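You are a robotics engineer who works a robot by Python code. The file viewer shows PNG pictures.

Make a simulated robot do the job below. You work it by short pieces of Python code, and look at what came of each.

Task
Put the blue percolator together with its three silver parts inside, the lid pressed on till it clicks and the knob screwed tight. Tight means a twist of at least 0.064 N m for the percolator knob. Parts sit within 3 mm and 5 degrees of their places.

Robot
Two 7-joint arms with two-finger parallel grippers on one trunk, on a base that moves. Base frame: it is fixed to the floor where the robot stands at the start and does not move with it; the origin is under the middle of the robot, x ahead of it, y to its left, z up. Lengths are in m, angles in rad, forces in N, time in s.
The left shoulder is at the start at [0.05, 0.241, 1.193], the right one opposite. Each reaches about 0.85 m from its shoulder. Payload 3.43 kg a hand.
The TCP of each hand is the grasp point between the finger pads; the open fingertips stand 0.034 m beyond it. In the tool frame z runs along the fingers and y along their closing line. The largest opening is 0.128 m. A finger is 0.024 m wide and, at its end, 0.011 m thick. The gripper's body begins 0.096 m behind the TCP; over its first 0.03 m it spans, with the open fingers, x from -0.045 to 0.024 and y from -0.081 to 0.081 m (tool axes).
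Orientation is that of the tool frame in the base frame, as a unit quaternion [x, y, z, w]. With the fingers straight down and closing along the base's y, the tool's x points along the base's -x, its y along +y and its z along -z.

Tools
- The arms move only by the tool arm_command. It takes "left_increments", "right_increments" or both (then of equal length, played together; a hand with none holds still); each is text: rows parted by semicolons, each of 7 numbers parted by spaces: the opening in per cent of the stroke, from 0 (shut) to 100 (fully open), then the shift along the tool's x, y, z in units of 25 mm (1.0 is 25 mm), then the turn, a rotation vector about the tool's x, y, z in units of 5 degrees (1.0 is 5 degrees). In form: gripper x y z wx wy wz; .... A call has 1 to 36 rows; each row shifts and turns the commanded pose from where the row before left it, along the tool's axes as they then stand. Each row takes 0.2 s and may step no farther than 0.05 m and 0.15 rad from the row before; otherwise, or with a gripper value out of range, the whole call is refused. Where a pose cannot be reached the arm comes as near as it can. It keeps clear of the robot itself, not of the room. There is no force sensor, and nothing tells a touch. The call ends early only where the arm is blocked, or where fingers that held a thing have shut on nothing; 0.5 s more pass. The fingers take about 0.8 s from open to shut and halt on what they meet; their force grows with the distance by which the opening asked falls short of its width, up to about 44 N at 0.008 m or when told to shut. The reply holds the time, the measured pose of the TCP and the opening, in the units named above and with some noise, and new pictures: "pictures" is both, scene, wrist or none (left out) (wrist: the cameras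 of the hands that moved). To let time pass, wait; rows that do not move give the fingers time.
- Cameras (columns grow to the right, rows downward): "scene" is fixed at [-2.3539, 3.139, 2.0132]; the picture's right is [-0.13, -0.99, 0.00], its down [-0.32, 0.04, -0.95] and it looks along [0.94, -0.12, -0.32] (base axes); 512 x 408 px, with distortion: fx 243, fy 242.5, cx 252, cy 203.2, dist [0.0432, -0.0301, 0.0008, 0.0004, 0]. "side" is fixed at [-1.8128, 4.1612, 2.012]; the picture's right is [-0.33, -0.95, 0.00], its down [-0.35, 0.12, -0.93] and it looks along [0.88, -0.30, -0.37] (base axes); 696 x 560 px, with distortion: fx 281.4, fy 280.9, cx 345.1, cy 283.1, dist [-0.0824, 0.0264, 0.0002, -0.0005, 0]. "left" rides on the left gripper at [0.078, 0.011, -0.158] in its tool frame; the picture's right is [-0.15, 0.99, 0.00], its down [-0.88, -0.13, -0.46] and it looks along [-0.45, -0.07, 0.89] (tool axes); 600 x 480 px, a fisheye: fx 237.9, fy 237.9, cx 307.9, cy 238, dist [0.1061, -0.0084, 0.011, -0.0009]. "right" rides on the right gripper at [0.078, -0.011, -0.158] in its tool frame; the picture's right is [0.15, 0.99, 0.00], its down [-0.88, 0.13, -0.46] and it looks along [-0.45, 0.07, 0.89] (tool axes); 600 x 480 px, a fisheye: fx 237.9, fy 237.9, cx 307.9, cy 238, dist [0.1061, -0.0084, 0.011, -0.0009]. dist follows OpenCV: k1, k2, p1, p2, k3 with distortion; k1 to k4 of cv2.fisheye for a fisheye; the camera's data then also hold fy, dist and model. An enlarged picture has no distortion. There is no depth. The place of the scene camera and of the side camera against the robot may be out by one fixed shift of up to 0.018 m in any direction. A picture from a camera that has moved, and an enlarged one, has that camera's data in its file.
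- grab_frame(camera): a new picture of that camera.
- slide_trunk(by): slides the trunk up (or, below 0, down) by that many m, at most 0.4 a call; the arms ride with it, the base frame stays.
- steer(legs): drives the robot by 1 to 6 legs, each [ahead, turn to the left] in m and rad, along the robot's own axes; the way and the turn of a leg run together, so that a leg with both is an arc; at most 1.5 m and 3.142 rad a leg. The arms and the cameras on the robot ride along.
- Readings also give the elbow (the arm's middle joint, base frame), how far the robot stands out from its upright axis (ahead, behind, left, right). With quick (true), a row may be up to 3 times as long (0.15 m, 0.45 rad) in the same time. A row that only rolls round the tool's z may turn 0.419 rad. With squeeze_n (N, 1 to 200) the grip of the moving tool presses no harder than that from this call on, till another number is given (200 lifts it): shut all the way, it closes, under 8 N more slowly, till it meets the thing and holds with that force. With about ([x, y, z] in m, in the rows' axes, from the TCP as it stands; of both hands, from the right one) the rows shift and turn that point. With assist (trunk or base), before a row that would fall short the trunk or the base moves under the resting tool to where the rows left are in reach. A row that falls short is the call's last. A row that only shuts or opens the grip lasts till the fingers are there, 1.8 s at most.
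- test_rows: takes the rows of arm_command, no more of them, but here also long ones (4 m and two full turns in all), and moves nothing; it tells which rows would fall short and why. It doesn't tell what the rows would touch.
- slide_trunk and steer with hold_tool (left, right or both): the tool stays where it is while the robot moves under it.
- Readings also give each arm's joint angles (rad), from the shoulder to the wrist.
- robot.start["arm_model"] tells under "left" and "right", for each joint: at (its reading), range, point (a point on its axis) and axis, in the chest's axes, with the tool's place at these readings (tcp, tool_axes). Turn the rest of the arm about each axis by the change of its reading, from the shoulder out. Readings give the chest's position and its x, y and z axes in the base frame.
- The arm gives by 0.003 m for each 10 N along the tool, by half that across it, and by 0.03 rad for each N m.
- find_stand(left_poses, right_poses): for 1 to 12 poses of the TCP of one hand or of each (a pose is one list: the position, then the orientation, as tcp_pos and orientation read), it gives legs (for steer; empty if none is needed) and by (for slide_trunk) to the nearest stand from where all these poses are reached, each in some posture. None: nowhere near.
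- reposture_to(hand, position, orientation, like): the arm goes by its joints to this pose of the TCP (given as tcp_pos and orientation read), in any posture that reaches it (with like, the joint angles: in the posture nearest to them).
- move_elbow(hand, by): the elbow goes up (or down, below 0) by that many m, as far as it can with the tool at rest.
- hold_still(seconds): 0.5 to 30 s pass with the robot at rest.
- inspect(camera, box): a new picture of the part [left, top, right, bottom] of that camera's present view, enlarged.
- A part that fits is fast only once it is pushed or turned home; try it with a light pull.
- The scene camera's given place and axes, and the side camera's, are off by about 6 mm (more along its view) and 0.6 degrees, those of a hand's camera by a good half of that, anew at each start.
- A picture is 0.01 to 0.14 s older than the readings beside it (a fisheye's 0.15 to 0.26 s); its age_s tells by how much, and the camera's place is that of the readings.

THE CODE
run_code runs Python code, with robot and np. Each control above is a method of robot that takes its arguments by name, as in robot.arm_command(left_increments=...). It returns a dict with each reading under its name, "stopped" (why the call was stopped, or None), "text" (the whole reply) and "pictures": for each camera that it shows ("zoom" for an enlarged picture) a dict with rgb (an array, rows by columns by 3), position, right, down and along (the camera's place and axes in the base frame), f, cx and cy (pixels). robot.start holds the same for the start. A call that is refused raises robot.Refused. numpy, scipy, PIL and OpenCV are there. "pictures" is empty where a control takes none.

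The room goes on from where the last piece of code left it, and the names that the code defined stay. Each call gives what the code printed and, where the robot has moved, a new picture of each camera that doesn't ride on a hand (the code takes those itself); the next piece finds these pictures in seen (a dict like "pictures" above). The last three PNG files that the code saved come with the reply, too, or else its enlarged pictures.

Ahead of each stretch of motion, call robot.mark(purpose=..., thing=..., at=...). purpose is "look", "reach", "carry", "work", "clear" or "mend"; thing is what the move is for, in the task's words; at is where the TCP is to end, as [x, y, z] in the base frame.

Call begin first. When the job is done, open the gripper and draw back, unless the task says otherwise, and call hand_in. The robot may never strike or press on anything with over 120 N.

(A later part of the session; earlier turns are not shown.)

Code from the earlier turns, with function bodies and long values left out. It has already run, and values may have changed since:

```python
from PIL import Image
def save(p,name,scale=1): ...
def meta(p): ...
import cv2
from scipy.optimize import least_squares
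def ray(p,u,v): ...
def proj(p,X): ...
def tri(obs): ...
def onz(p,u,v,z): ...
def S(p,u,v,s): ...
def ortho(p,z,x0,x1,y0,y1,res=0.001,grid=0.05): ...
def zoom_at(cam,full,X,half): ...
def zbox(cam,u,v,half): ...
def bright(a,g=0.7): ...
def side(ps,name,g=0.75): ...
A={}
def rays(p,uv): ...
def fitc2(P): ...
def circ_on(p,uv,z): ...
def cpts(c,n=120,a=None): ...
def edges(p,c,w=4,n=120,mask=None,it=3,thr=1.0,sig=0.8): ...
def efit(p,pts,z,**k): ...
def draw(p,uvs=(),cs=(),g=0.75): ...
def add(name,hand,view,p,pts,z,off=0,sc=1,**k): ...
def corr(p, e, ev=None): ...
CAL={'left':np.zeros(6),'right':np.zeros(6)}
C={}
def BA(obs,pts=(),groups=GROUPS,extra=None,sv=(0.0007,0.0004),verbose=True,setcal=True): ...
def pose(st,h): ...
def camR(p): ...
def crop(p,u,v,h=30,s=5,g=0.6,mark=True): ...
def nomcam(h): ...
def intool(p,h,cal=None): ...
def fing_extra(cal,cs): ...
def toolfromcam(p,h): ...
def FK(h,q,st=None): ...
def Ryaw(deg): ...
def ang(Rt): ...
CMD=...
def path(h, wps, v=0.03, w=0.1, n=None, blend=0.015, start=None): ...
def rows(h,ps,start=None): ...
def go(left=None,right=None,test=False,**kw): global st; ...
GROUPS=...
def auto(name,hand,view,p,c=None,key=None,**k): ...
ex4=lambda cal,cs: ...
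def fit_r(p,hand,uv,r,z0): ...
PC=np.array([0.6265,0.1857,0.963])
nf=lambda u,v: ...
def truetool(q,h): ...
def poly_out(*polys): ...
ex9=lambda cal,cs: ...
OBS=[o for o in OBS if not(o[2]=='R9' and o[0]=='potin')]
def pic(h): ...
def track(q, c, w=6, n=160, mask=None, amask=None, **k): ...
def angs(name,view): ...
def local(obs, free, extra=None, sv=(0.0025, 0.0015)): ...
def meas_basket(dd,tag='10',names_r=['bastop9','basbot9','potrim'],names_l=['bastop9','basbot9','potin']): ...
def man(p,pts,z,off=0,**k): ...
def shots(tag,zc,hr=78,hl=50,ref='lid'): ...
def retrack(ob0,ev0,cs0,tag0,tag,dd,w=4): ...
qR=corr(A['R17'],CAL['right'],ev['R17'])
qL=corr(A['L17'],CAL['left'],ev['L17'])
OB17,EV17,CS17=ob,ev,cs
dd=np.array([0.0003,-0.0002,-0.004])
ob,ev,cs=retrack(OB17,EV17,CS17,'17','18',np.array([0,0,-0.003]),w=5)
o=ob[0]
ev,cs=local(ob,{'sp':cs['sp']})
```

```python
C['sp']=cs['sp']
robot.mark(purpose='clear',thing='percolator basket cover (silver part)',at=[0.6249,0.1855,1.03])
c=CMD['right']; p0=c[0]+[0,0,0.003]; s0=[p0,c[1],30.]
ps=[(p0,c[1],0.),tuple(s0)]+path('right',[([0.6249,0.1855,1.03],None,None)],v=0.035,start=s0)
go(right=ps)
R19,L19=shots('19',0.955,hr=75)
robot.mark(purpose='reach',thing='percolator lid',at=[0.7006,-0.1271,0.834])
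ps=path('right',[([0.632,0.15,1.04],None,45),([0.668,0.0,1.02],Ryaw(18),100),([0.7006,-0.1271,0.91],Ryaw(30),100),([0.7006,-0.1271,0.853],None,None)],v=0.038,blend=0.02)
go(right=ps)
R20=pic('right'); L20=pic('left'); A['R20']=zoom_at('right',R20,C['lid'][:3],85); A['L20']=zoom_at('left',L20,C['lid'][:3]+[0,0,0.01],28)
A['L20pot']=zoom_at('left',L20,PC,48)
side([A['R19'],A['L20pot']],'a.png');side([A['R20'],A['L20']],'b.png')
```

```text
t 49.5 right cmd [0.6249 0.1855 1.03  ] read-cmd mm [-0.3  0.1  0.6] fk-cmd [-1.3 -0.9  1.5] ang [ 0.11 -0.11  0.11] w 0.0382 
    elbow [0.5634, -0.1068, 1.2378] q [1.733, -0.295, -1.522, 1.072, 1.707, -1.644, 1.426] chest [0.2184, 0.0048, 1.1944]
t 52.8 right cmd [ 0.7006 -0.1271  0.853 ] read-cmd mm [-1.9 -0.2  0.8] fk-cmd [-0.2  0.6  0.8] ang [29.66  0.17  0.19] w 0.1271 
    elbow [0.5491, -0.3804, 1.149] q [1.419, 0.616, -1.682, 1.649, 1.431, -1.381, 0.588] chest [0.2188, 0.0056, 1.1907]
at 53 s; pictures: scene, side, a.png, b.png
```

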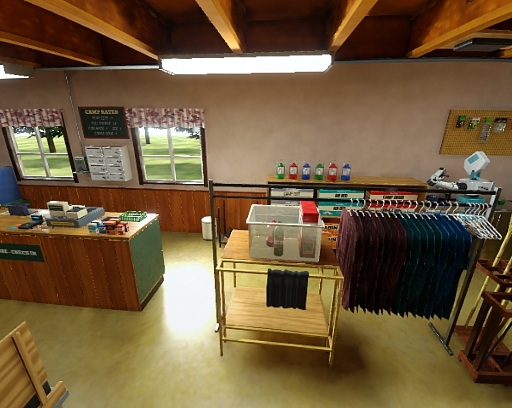

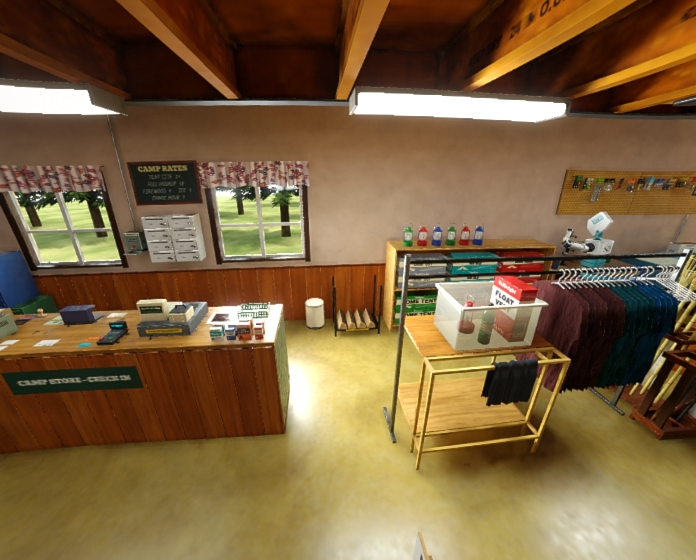

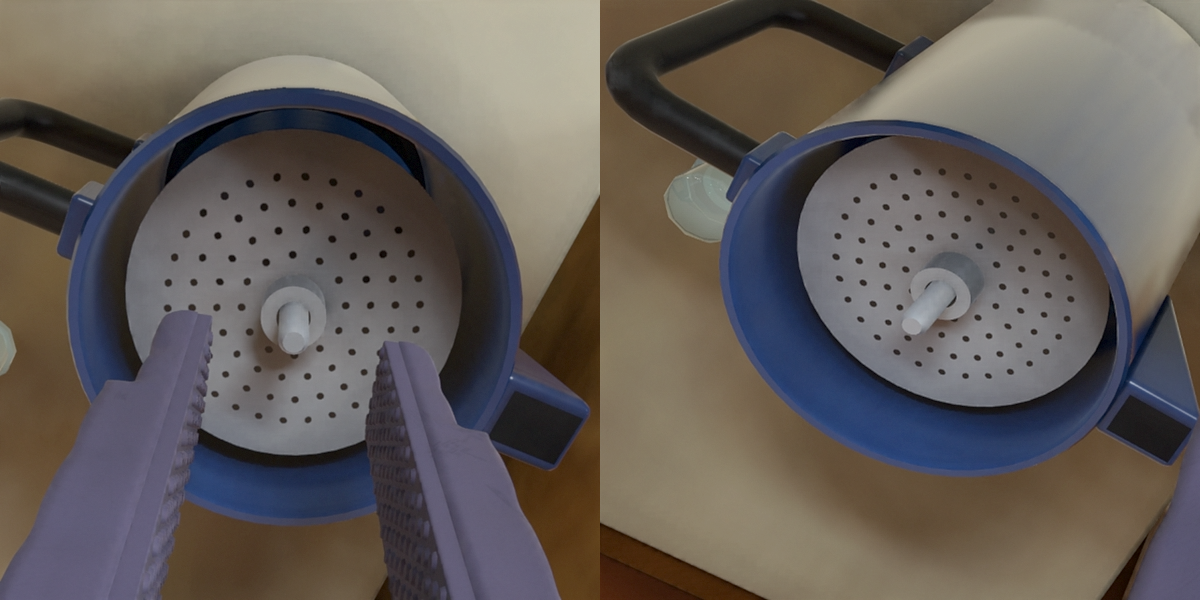

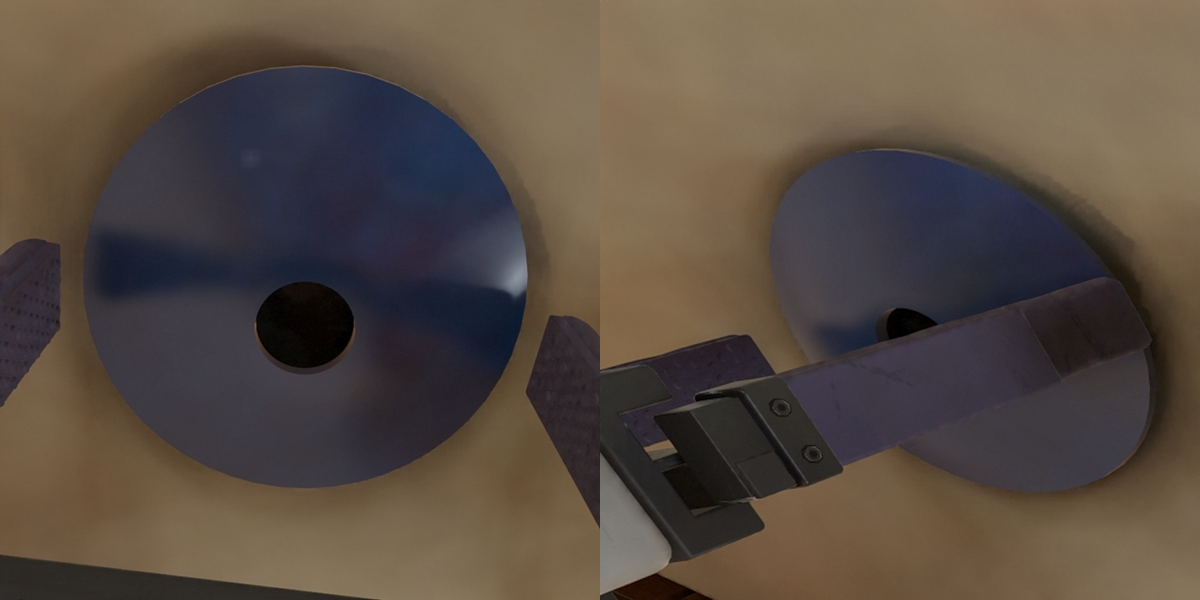

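```python
ob=[('potrim','right','R19',A['R19'],man(A['R19'],[(68,310),(150,137),(295,88),(440,137),(522,300),(290,526)],0.961,w=2.5,n=160,mask=lambda u,v:(v<320 and u>160))),
('sp','right','R19',A['R19'],man(A['R19'],[(126,280),(165,183),(295,129),(422,188),(462,290),(445,365),(140,355),(290,455)],0.941,w=2.5,n=160,mask=lambda u,v:(v<355) or (205<u<360))),
('potin','left','L20',A['L20pot'],man(A['L20pot'],[(728,260),(778,168),(880,135),(1010,172),(1097,260),(1117,335),(1085,420),(975,472)],0.963,off=600,w=2.5,n=160)),
('sp','left','L20',A['L20pot'],man(A['L20pot'],[(797,240),(830,166),(880,140),(870,368),(1110,310),(1075,378),(990,407)],0.941,off=600,w=2.5,n=160,mask=lambda u,v:(u<280) or (v>315)))]
ev,cs=local(ob,{'sp':C['sp']}); print('pot',C['potin'])
u1=man(A['R20'],[(84,280),(150,122),(305,66),(470,132),(527,280),(460,425),(305,488),(150,425)],0.807,w=2.5,n=200)
u2=man(A['R20'],[(254,328),(304,281),(355,328),(305,375)],0.8257,w=2.5)
# split lid silhouettes into far (top edge) and near (bottom edge) halves
OB2=[o for o in OBS if o[0]!='lid']+[('lidhole','right','R20',A['R20'],u2)]
def sil(p,h,c):
    q=corr(p,CAL[h]); a0=np.degrees(np.arctan2(*(c[:2]-q['position'][:2])[::-1]))
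    far=track(q,c,w=3,n=200,amask=lambda a:abs((a-a0+180)%360-180)<90)[0]
    return far
for o in [o for o in OBS if o[0]=='lid']+[('lid','right','R20',A['R20'],u1)]:
    c=circ_on(corr(o[3],CAL[o[1]]),o[4],0.807); OB2.append(('lid',o[1],o[2],o[3],sil(o[3],o[1],c)))
cal,ev,cs=BA(OB2,groups=GROUPS+[['tip6','collar6']],extra=ex9,sv=(0.0025,0.0015),verbose=0,setcal=False)
print(cal); print(cs['lid'],cs['lidhole'],cs['potrim'],cs['potin'],cs['basrim'])
q=corr(A['R20'],cal['right'],ev['R20']); n_=intool(q,'right',cal); Rt=camR(q)@camR(n_).T; t=q['position']-Rt@n_['position']
print('tool',t,ang(Rt),'lid in tool',Rt.T@(cs['lid'][:3]-t),'world',cs['lid'][:3]-t)
```

```text
potrim R19 53 0.07; sp R19 122 0.08; potin L20 135 0.12; sp L20 101 0.07; 
sp [0.6245 0.186  0.9412 0.0481] +- [0.0001 0.0001 0.0001]
L20 [-0.0015  0.0002  0.      0.0006 -0.0004 -0.0005]
R19 [ 0.0006  0.0016  0.0006  0.0011 -0.0014  0.0021]
pot [0.6255 0.1863 0.963  0.057 ]
{'left': array([ 0.0019, -0.0018,  0.0022,  0.0022, -0.0032, -0.0024]), 'right': array([ 0.0018, -0.0034, -0.0043,  0.0005,  0.0004,  0.0016])}
[ 0.7004 -0.1272  0.8075  0.0616] [ 0.7003 -0.1273  0.8256  0.013 ] [0.6254 0.1862 0.961  0.0607] [0.6253 0.1862 0.9628 0.0571] [ 0.6393 -0.264   0.8476  0.0471]
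tool [ 0.7006 -0.1275  0.8539] [29.67    0.1317  0.1774] lid in tool [0.0001 0.0002 0.0464] world [-0.0003  0.0002 -0.0464]
at 53 s; pictures: none, as the robot has not moved
```

```python
C['lid']=cs['lid']
go(right=path('right',[(CMD['right'][0]+[-0.0002,0.0002,-0.0195],None,None)],n=4))
R21=pic('right'); A['R21']=zoom_at('right',R21,C['lid'][:3],90)
def lid_in_tool(p,mask=None):
    n_=intool(p,'right')
    # work in a frame with z up for the circle helpers
    F=np.diag([-1.,1,-1]); q=dict(n_); 
    for k in('position','right','down','along'): q[k]=F@n_[k]
    return q
q=lid_in_tool(A['R21'])
uv,c,sd=track(q,[0,0,-0.027,0.0616],w=8,n=200,amask=lambda a:abs((a+180)%360-180)<70 or abs(a-180)<70)
uh,ch,sd=track(q,[0,0,-0.009,0.013],w=6,n=120)
def scale_to(q,c,r): o=q['position']; return np.r_[o+(c[:3]-o)*r/c[3],r]
print(scale_to(q,c,0.0618),scale_to(q,ch,0.01297))
Image.fromarray(draw(A['R21'],[uv,uh])).resize((900,900)).save('a.png')
```

```text
t 54.0 right cmd [ 0.7004 -0.1269  0.8335] read-cmd mm [ 1.  -0.   0.3] fk-cmd [-0.  -0.4 -0.3] ang [30.27 -0.08  0.14] w 0.1271 
    elbow [0.5524, -0.3789, 1.1375] q [1.382, 0.606, -1.695, 1.623, 1.403, -1.349, 0.572] chest [0.2188, 0.0055, 1.1907]
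[-0.0009  0.0007 -0.0272  0.0618] [-0.0011  0.0008 -0.0087  0.013 ]
at 54 s; pictures: scene, side, a.png
```

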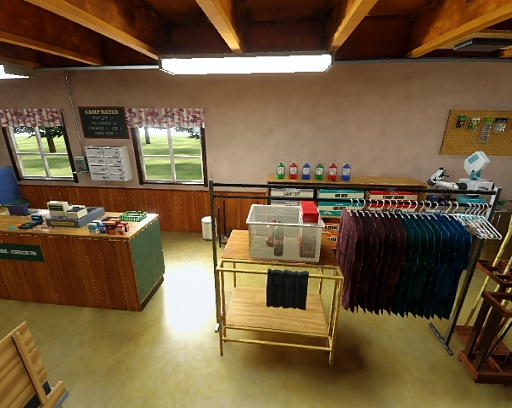

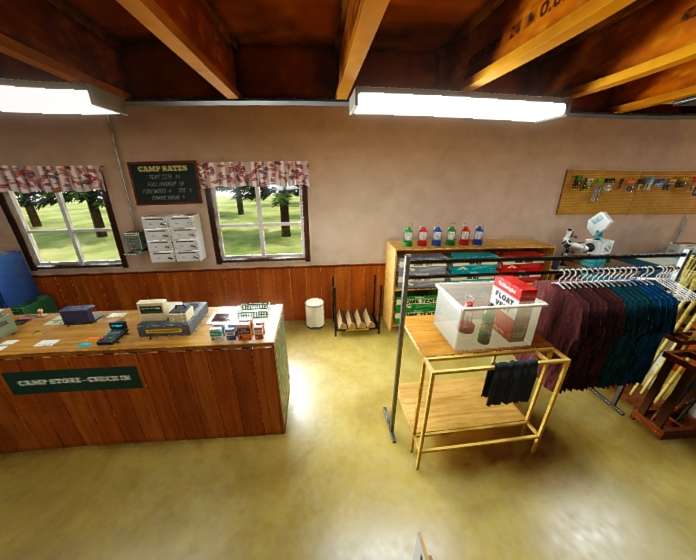

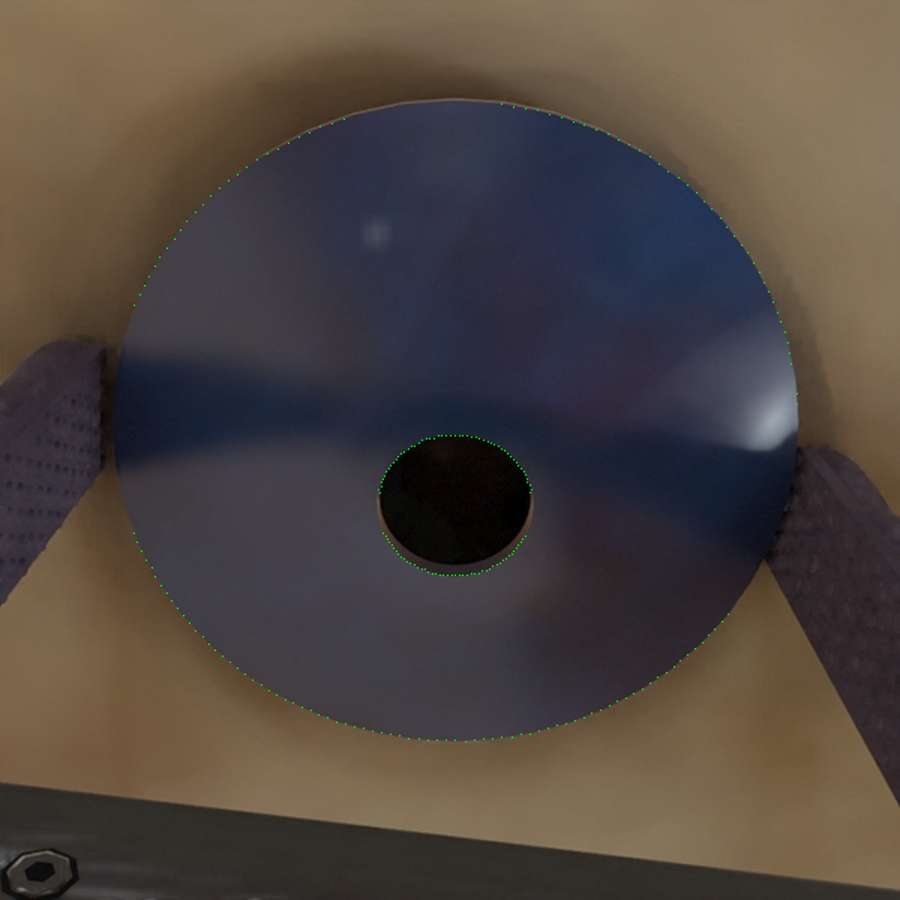

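```python
c=CMD['right']
go(right=[(c[0],c[1],0.)],squeeze_n=20)
robot.mark(purpose='carry',thing='percolator lid',at=[0.6255,0.186,0.995])
go(right=path('right',[(CMD['right'][0]+[0,0.001,0.02],None,None)],n=3))
R22=pic('right'); A['R22']=zoom_at('right',R22,C['lid'][:3]+[0,0,0.02],90)
q=lid_in_tool(A['R22'])
uv,c,sd=track(q,[0,0,-0.027,0.0616],w=8,n=200,amask=lambda a:abs((a+180)%360-180)<70 or abs(a-180)<70)
uh,ch,sd=track(q,[-0.001,0,-0.009,0.013],w=5,n=120)
print(scale_to(q,c,0.0618),scale_to(q,ch,0.01297))
Image.fromarray(draw(A['R22'],[uv,uh])).resize((900,900)).save('a.png')
```

```text
t 55.3 right cmd [ 0.7004 -0.1269  0.8335] read-cmd mm [1.  0.3 0.4] fk-cmd [-0.2  0.6  0.4] ang [30.27 -0.19  0.17] w 0.1182 
    elbow [0.5524, -0.3789, 1.1375] q [1.382, 0.606, -1.693, 1.625, 1.403, -1.349, 0.572] chest [0.2188, 0.0056, 1.1907]
t 56.4 right cmd [ 0.7004 -0.1259  0.8535] read-cmd mm [-0.1 -0.1  0.9] fk-cmd [-0.4  0.   0.6] ang [30.27 -0.19  0.17] w 0.1182 
    elbow [0.5499, -0.3812, 1.1517] q [1.422, 0.613, -1.691, 1.649, 1.433, -1.374, 0.583] chest [0.2191, 0.0051, 1.1925]
[-0.001  -0.0002 -0.0267  0.0618] [-0.0013 -0.0001 -0.008   0.013 ]
at 56 s; pictures: scene, side, a.png
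```

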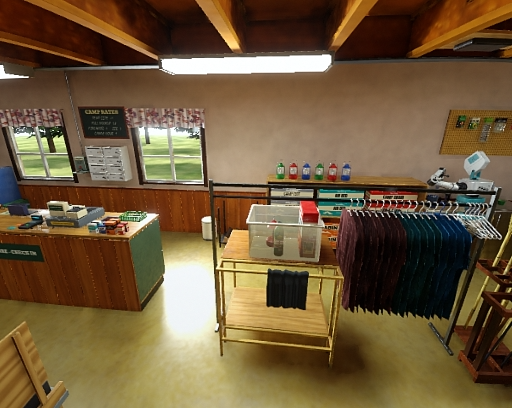

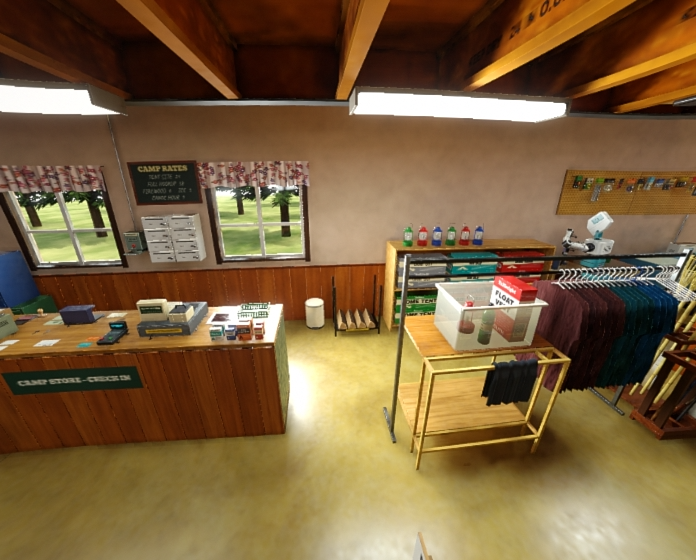

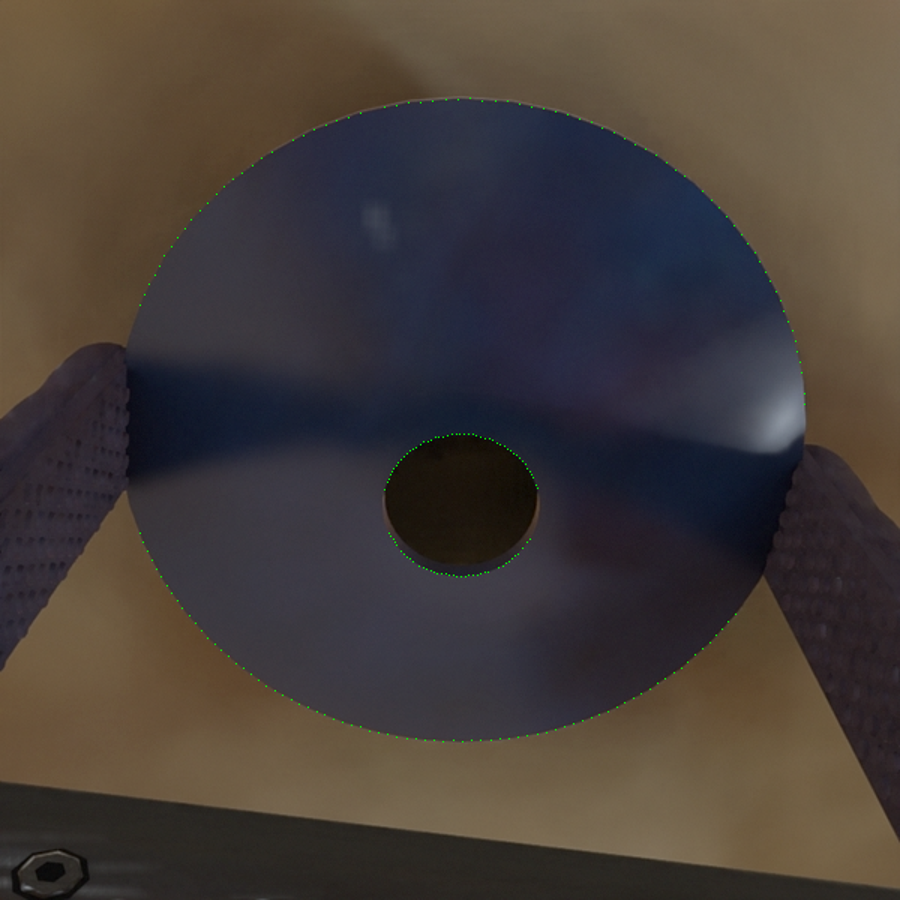

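```python
ps=path('right',[([0.697,-0.11,0.92],None,None),([0.668,0.01,1.04],None,None),([0.6275,0.184,1.04],None,None),([0.6268,0.1862,1.008],None,None)],v=0.03,blend=0.013)
for p_ in ps: print(p_[0])
go(right=ps)
R23,L23=shots('23',0.975,hr=90,hl=52,ref=None)
A['R23knob']=zoom_at('right',R23,[0.7092,0.0515,0.8115],18)
save(R23,'r.png',1.6)
```

```text
[ 0.6999 -0.1237  0.8626]
[ 0.699  -0.1193  0.8809]
[ 0.6975 -0.1122  0.908 ]
[ 0.6942 -0.0984  0.9311]
[ 0.6895 -0.0791  0.9509]
[ 0.6848 -0.0594  0.9706]
[ 0.68   -0.0397  0.9903]
[ 0.6753 -0.0201  1.0099]
[ 0.6705 -0.0002  1.029 ]
[0.6649 0.0232 1.0393]
[0.6586 0.0504 1.04  ]
[0.6522 0.0779 1.04  ]
[0.6458 0.1053 1.04  ]
[0.6394 0.1328 1.04  ]
[0.633  0.1602 1.0398]
[0.6281 0.1811 1.0327]
[0.627  0.1854 1.0172]
[0.6268 0.1862 1.008 ]
t 60.4 right cmd [0.6268 0.1862 1.008 ] read-cmd mm [-0.8  0.3 -0.7] fk-cmd [-0.9 -0.3 -0.5] ang [30.27 -0.22  0.06] w 0.1182 
    elbow [0.566, -0.1084, 1.2268] q [1.698, -0.295, -1.552, 1.079, 1.686, -1.609, 0.902] chest [0.2191, 0.005, 1.1915]
at 60 s; pictures: scene, side, a.png, r.png
```

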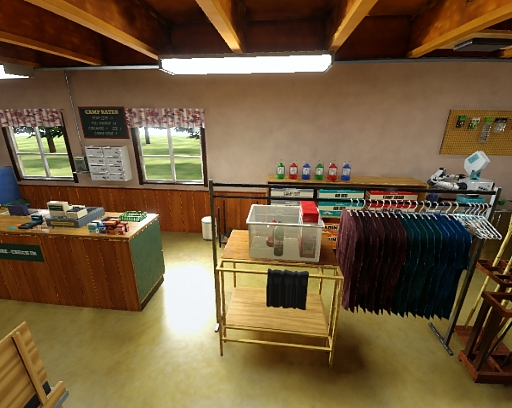

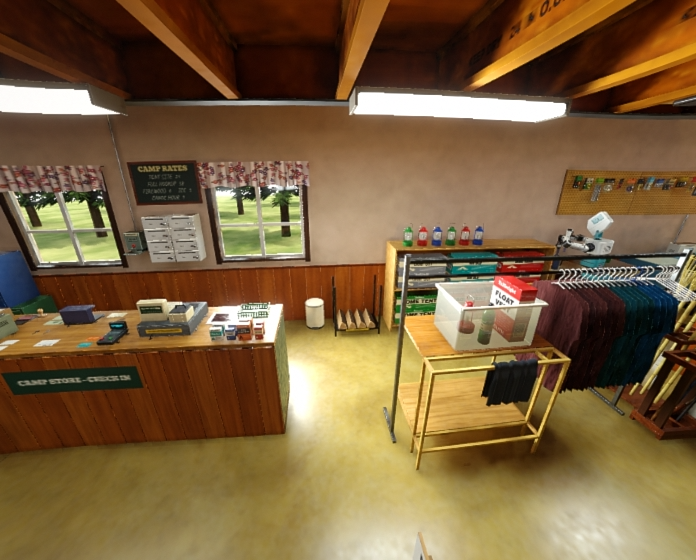

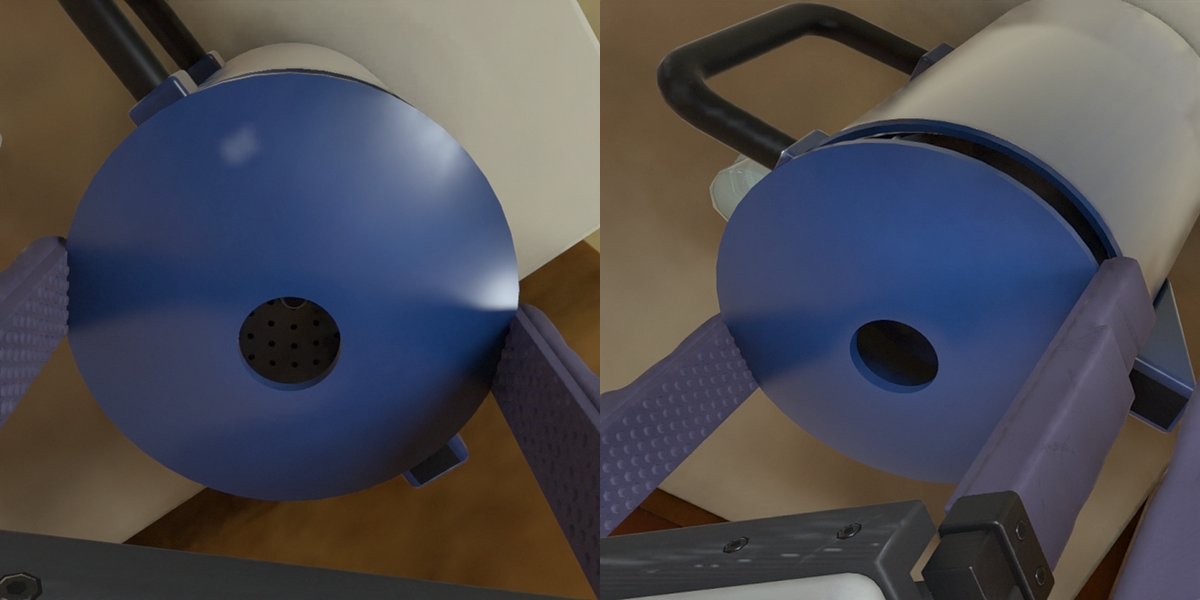

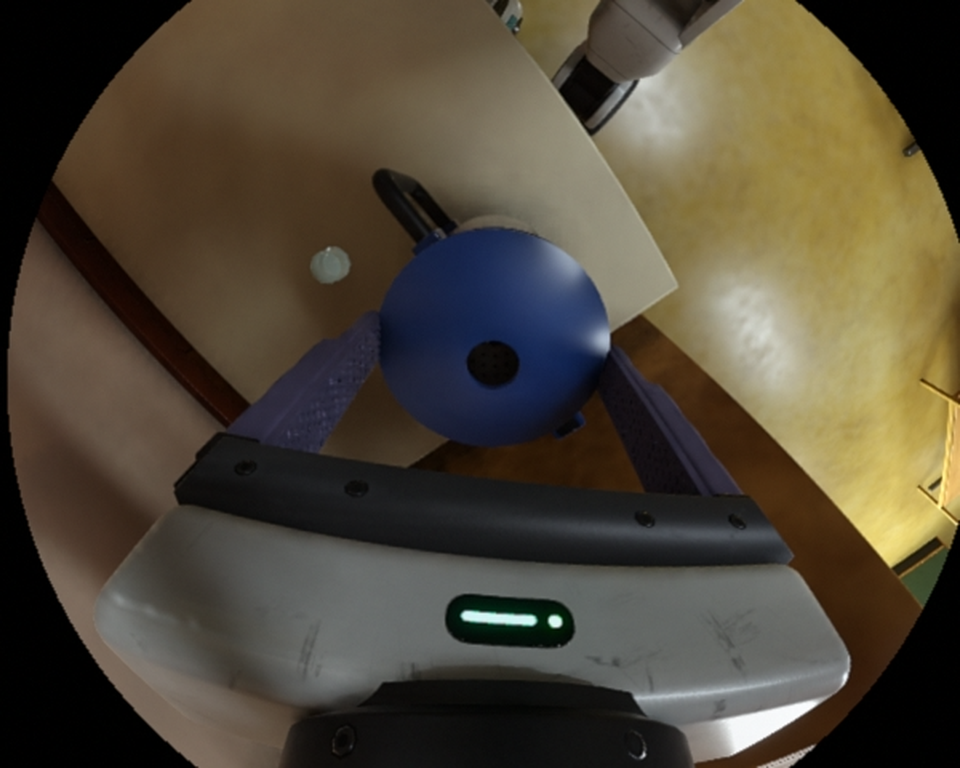

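```python
A['R23hole']=zoom_at('right',R23,[0.6255,0.186,0.995],20)
A['R23sp']=zoom_at('right',R23,[0.646,0.27,0.957],20)
A['R23rim']=zoom_at('right',R23,[0.573,0.156,0.963],40)
side([bright(A['R23hole']['rgb'],0.7),A['R23sp'],A['R23rim']],'a.png')
```

```text
at 60 s; pictures: a.png
```

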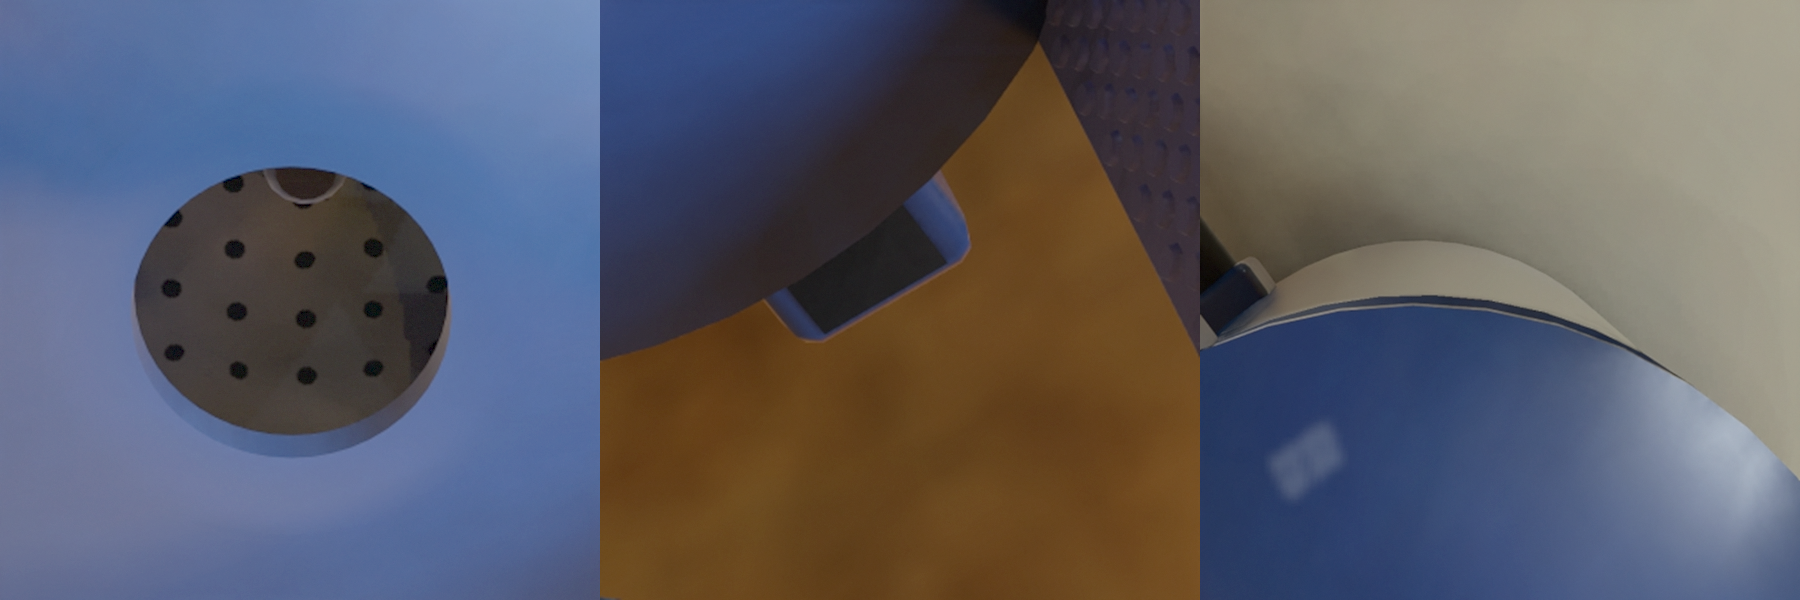

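```python
def local(obs,free,pts=(),extra=None,sv=(0.0025,0.0015),quiet=False):
    views=sorted({o[2] for o in list(obs)+list(pts)}); fn=list(free)
    def un(x): return {v:x[6*i:6*i+6] for i,v in enumerate(views)},{n:np.r_[x[6*len(views)+3*i:6*len(views)+3*i+3],free[n][3]] for i,n in enumerate(fn)}
    def res(x,rep=False):
        ev,cs=un(x); r=[]
        for v in ev: r+=[ev[v][:3]/sv[0],ev[v][3:]/sv[1]]
        for n,h,v,p,uv in obs:
            q=corr(p,CAL[h],ev[v]); c=cs[n] if n in cs else C[n]; o,d=rays(q,uv); t=(c[2]-o[2])/d[:,2]; P=o+d*t[:,None]
            e=(np.hypot(P[:,0]-c[0],P[:,1]-c[1])-c[3]); s=np.hypot(0.25*t.mean()/p['f'],0.00005); r.append(e/s/np.sqrt(len(e)/5))
            if rep: print(n,v,len(e),'%.2f;'%(1e3*np.sqrt((e**2).mean())),end=' ')
        for n,h,v,p,uv in pts:
            o,d=ray(corr(p,CAL[h],ev[v]),*uv); X=(cs[n] if n in cs else C[n])[:3]; e=np.cross(X-o,d); r.append(e/0.00015)
            if rep: print(n,v,'%.2f;'%(1e3*np.linalg.norm(e)),end=' ')
        if extra: r.append(np.atleast_1d(extra(cs)))
        return np.concatenate(r)
    s=least_squares(res,np.concatenate([np.zeros(6*len(views))]+[np.array(free[n][:3]) for n in fn]),x_scale=0.001,method='lm')
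    ev,cs=un(s.x); sd=un(np.sqrt(np.diag(np.linalg.inv(s.jac.T@s.jac))))[1]
    if not quiet:
        res(s.x,True); print()
        for n in cs: print(n,cs[n],'+-',sd[n][:3])
        for v in ev: print(v,ev[v])
    return ev,cs
OB19=ob; EV19,_=local(OB19,{'sp':C['sp']},quiet=True)
def subpix(p,u,v,w=4):
    g=np.asarray(p['rgb'],np.float32); g=np.ascontiguousarray(g[...,2]-0.5*g[...,0])
    return cv2.cornerSubPix(g,np.array([[[u,v]]],np.float32),(w,w),(-1,-1),(3,40,0.01))[0,0].astype(float)
PP=[(A['R19'],548,461),(A['R19'],577,417),(A['L20pot'],566,457),(A['L20pot'],592,421),(A['R23sp'],226,334),(A['R23sp'],348,261),(A['L23'],568,425)]
PP=[(p,*subpix(p,u,v)) for p,u,v in PP]; print([x[1:] for x in PP])
Image.fromarray(np.concatenate([crop(*x,h=15,s=7) for x in PP],1)).save('a.png')
```

```text
[(np.float64(548.0), np.float64(461.0)), (np.float64(577.0), np.float64(417.0)), (np.float64(566.0), np.float64(457.0)), (np.float64(592.0), np.float64(421.0)), (np.float64(229.4757537841797), np.float64(335.89874267578125)), (np.float64(348.0), np.float64(261.0)), (np.float64(568.0), np.float64(425.0))]
at 60 s; pictures: a.png
```

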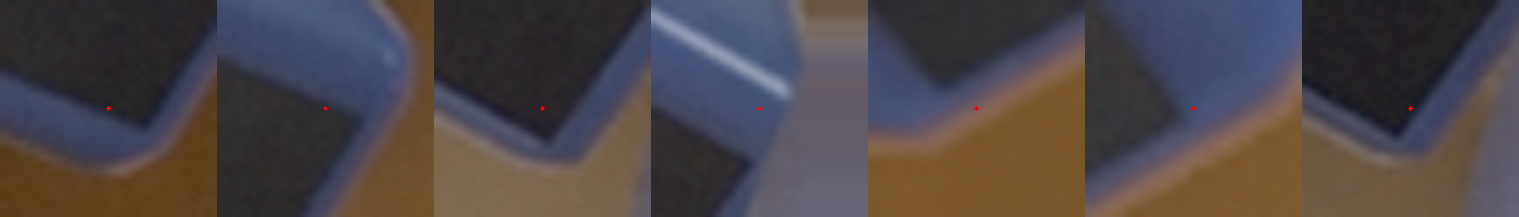

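```python
offs=[(148-108,129-108),(363-325,119-108),(551-542,146-108),(752-759,160-108),(945-976,92-108),(1184-1193,117-108),(1398-1410,139-108)]
PQ=[(p,u+o[0]/7,v+o[1]/7) for (p,u,v),o in zip(PP,offs)]
qR=corr(A['R19'],CAL['right'],EV19['R19']); qL=corr(A['L20pot'],CAL['left'],EV19['L20'])
C['spA'],e1=tri([(qR,*PQ[0][1:]),(qL,*PQ[2][1:])]); C['spB'],e2=tri([(qR,*PQ[1][1:]),(qL,*PQ[3][1:])]); print(C['spA'],C['spB'],e1,e2)
tp,e=tri([(qR,293.5,344),(qL,312,327)]); print('tip',tp,e); C['tip19']=np.r_[tp,0.0028]
ob=[('potrim','right','R23',A['R23rim'],man(A['R23rim'],[(70,318),(140,302),(220,295),(330,308),(420,340),(470,370)],0.961,w=2,n=300,mask=lambda u,v:60<u<460 and v<400)),
('ld','right','R23',A['R23'],man(A['R23'],[(75,355),(130,440),(205,486),(290,500),(400,474),(480,400),(80,195),(510,240)],0.981,w=2.5,n=160,mask=lambda u,v:(190<v<235) or (u<400 and v>345) or (u>465 and v>395) or (u>400 and 200<v<295))),
('lh','right','R23',A['R23hole'],man(A['R23hole'],[(135,300),(292,166),(451,310),(295,458),(180,410),(400,205)],1.0,w=2.5,thr=0.3)),
('potrim','left','L23',A['L23'],man(A['L23'],[(850,128),(910,119),(1000,137),(1070,185),(1115,240)],0.961,off=600,w=2,n=200,mask=lambda u,v:v<245 and u>245)),
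('potin','left','L23',A['L23'],man(A['L23'],[(900,132),(1000,151),(1065,198),(1105,252)],0.963,off=600,w=2,n=200,mask=lambda u,v:v<250 and u>290)),
('ld','left','L23',A['L23'],man(A['L23'],[(716,275),(735,210),(770,173),(770,395),(850,458),(940,483)],0.981,off=600,w=2.5,n=160,mask=lambda u,v:(u<180 and v<312) or (u<350 and v>395))),
('lh','left','L23',A['L23'],man(A['L23'],[(850,348),(882,320),(938,364),(905,393)],1.0,off=600,w=2,thr=0.3))]
pts=[('spA','right','R23',A['R23sp'],PQ[4][1:]),('spB','right','R23',A['R23sp'],PQ[5][1:]),('spA','left','L23',A['L23'],PQ[6][1:])]
ev,cs=local(ob,{'ld':np.array([0.625,0.186,0.981,0.0616]),'lh':np.array([0.625,0.186,1.0,0.01297])},pts); print('pot',C['potin'])
print('tip proj',proj(corr(A['R23hole'],CAL['right'],ev['R23']),tp))
OB23,EV23,CS23,PT23=ob,ev,cs,pts
```

```text
[0.6539 0.2669 0.96  ] [0.6385 0.2707 0.96  ] [0. 0.] [0.0001 0.0001]
tip [0.6246 0.1861 0.9726] [0. 0.]
potrim R23 38 0.05; ld R23 72 0.08; lh R23 114 0.03; potrim L23 51 0.09; potin L23 38 0.08; ld L23 49 0.08; lh L23 117 0.07; spA R23 0.14; spB R23 0.09; spA L23 0.08; 
ld [0.6259 0.1858 0.9832 0.0616] +- [0.0001 0.0001 0.0002]
lh [0.6259 0.1859 1.0012 0.013 ] +- [0.0001 0.0001 0.0002]
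L23 [-0.0005 -0.001  -0.0013 -0.     -0.0004 -0.002 ]
R23 [-0.0014  0.0018  0.0008  0.0009  0.0013  0.0003]
pot [0.6255 0.1863 0.963  0.057 ]
tip proj [[302.0558 177.1223]]
at 60 s; pictures: none, as the robot has not moved
```

```python
dd=np.array([-0.0004,0.0002,-0.0095])
go(right=path('right',[(CMD['right'][0]+dd,None,None)],n=3))
R24,L24=shots('24',0.97,hr=90,hl=55,ref=None)
A['R24hole']=zoom_at('right',R24,[0.6255,0.186,0.988],20); A['R24sp']=zoom_at('right',R24,[0.646,0.27,0.957],20)
A['L24hole']=zoom_at('left',L24,[0.6255,0.186,0.988],15)
side([bright(A['R24hole']['rgb'],0.7),A['R24sp'],A['L24hole']],'b.png')
```

```text
t 61.4 right cmd [0.6264 0.1864 0.9985] read-cmd mm [-0.  -1.2  1.2] fk-cmd [ 0.7 -0.8  0. ] ang [30.27 -0.19  0.17] w 0.1182 
    elbow [0.5671, -0.1081, 1.2263] q [1.681, -0.293, -1.562, 1.08, 1.676, -1.597, 0.902] chest [0.2192, 0.0051, 1.1915]
at 61 s; pictures: scene, side, a.png, b.png
```

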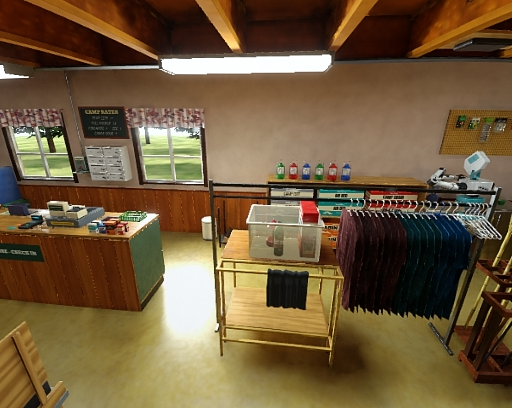

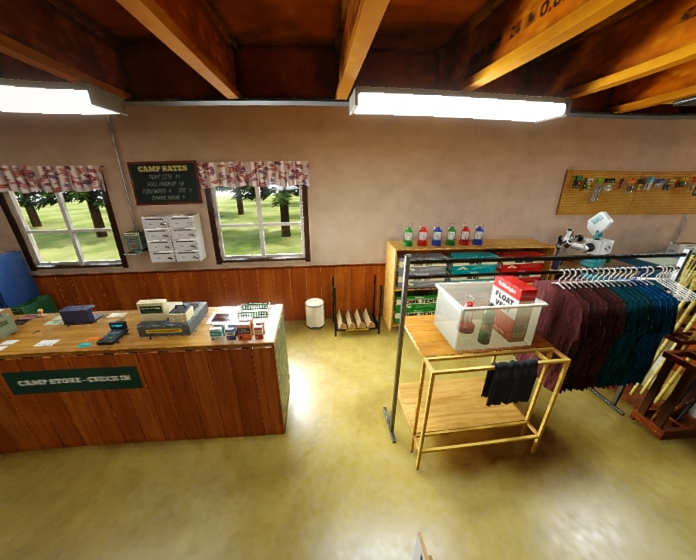

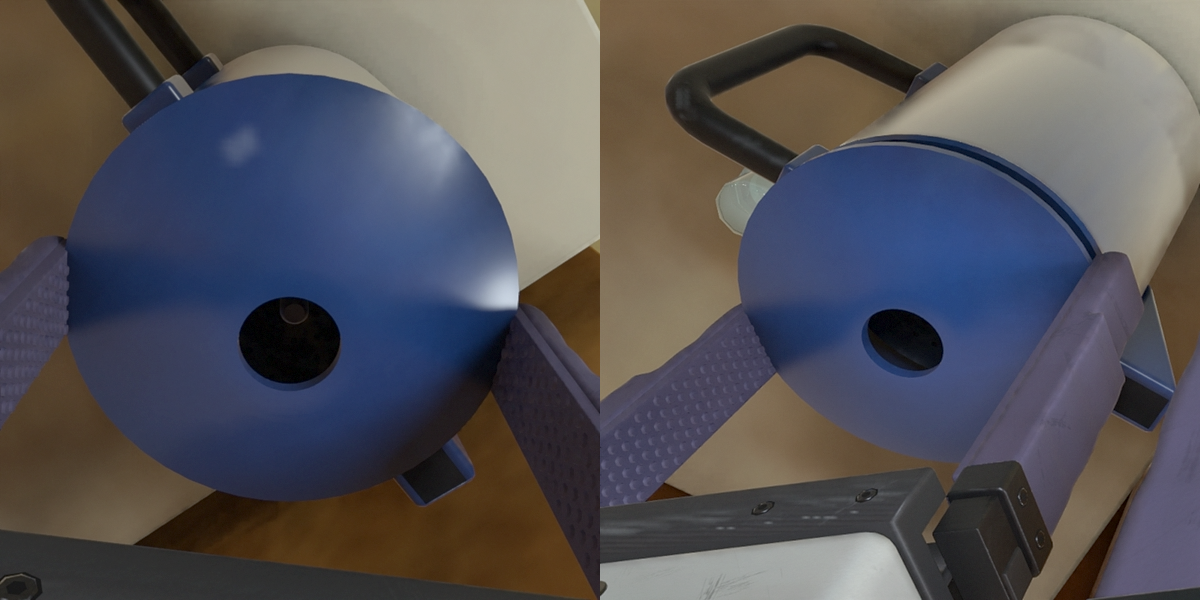

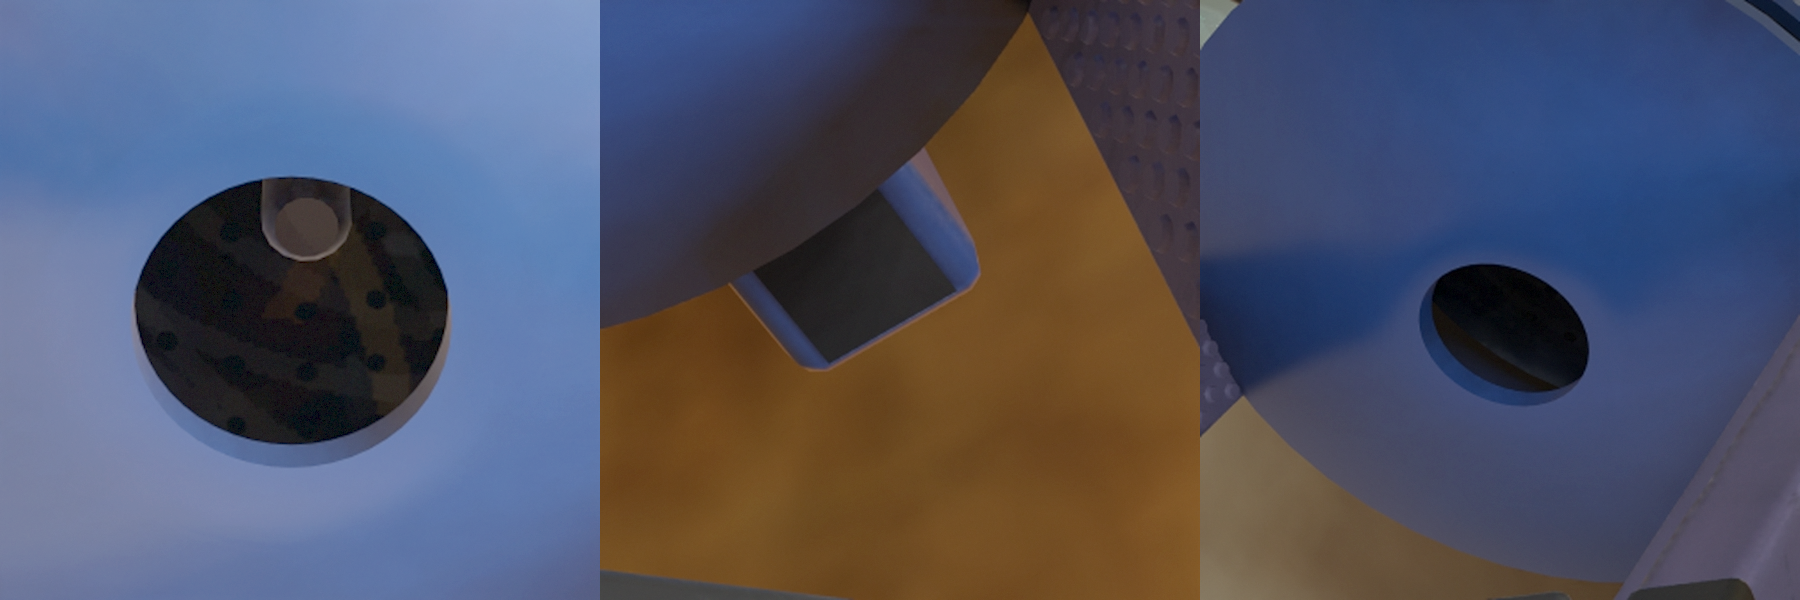

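```python
ob=[('ld','right','R24',A['R24'],man(A['R24'],[(75,355),(130,440),(205,486),(290,500),(400,474),(480,400),(80,195),(510,240)],0.974,w=2.5,n=160,mask=lambda u,v:(190<v<235) or (u<400 and v>345) or (u>465 and v>395) or (u>400 and 200<v<295))),
('lh','right','R24',A['R24hole'],man(A['R24hole'],[(135,310),(292,176),(451,320),(295,467),(180,420),(400,215)],0.992,w=2.5,thr=0.3)),
('potrim','left','L24',A['L24'],man(A['L24'],[(850,142),(905,134),(1000,153),(1060,196),(1100,245)],0.961,off=600,w=2,n=200,mask=lambda u,v:v<245 and u>250)),
('ld','left','L24',A['L24'],man(A['L24'],[(738,265),(752,210),(785,172),(785,378),(860,436),(940,461)],0.974,off=600,w=2.5,n=160,mask=lambda u,v:(u<180 and v<300) or (u<350 and v>380))),
('lh','left','L24',A['L24hole'],man(A['L24hole'],[(219,320),(280,263),(389,350),(325,406)],0.992,w=2.5,thr=0.3))]
pts=[('spA','right','R24',A['R24sp'],(228,364)),('spB','right','R24',A['R24sp'],(357,291)),('tip19','right','R24',A['R24hole'],(307,227)),('spA','left','L24',A['L24'],(549,428)),('spB','left','L24',A['L24'],(570,398))]
ev,cs=local(ob,{'ld':np.array([0.625,0.186,0.974,0.0616]),'lh':np.array([0.625,0.186,0.992,0.01297])},pts); print('pot',C['potin'])
Image.fromarray(np.concatenate([crop(x[3],*x[4],h=15 if x[0]!='tip19' else 52,s=7 if x[0]!='tip19' else 217/105) for x in pts],1)).save('a.png')
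```

```text
ld R24 72 0.08; lh R24 111 0.02; potrim L24 48 0.10; ld L24 45 0.07; lh L24 119 0.04; spA R24 0.20; spB R24 0.12; tip19 R24 0.36; spA L24 0.12; spB L24 0.40; 
ld [0.6259 0.1855 0.9732 0.0616] +- [0.0001 0.0001 0.0002]
lh [0.6259 0.1856 0.9913 0.013 ] +- [0.0001 0.0001 0.0002]
L24 [-0.0019 -0.0028  0.0041  0.0008  0.0011 -0.0005]
R24 [-0.0016  0.0014 -0.0013  0.0004 -0.0008  0.0007]
pot [0.6255 0.1863 0.963  0.057 ]
at 61 s; pictures: a.png
```

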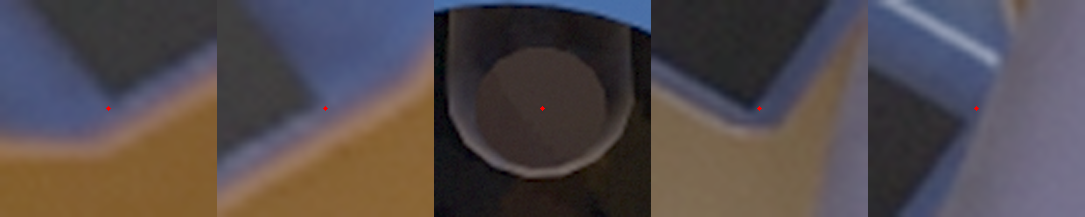

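```python
p0=CMD['right'][0].copy(); R_=CMD['right'][1]
go(right=[(p0+[-0.0004,0.0008,-dz],R_,0.) for dz in (0.0007,0.0025,0.0045,0.0062)])
R25,L25=shots('25',0.97,hr=90,hl=55,ref=None)
A['R25hole']=zoom_at('right',R25,[0.6255,0.186,0.985],20); A['R25sp']=zoom_at('right',R25,[0.646,0.27,0.957],20)
A['L25hole']=zoom_at('left',L25,[0.6255,0.186,0.988],15); A['L25rim']=zoom_at('left',L25,[0.58,0.225,0.963],15)
side([bright(A['R25hole']['rgb'],0.7),A['R25sp'],A['L25hole']],'b.png'); side([A['L25rim']],'c.png')
```

```text
t 62.5 right cmd [0.626  0.1872 0.9923] read-cmd mm [ 1.1 -1.3  2. ] fk-cmd [-0.3 -0.2  0.7] ang [30.27 -0.19  0.17] w 0.1182 
    elbow [0.565, -0.1083, 1.2202] q [1.67, -0.297, -1.567, 1.08, 1.669, -1.59, 0.904] chest [0.2192, 0.005, 1.1915]
at 62 s; pictures: scene, side, a.png, b.png, c.png
```

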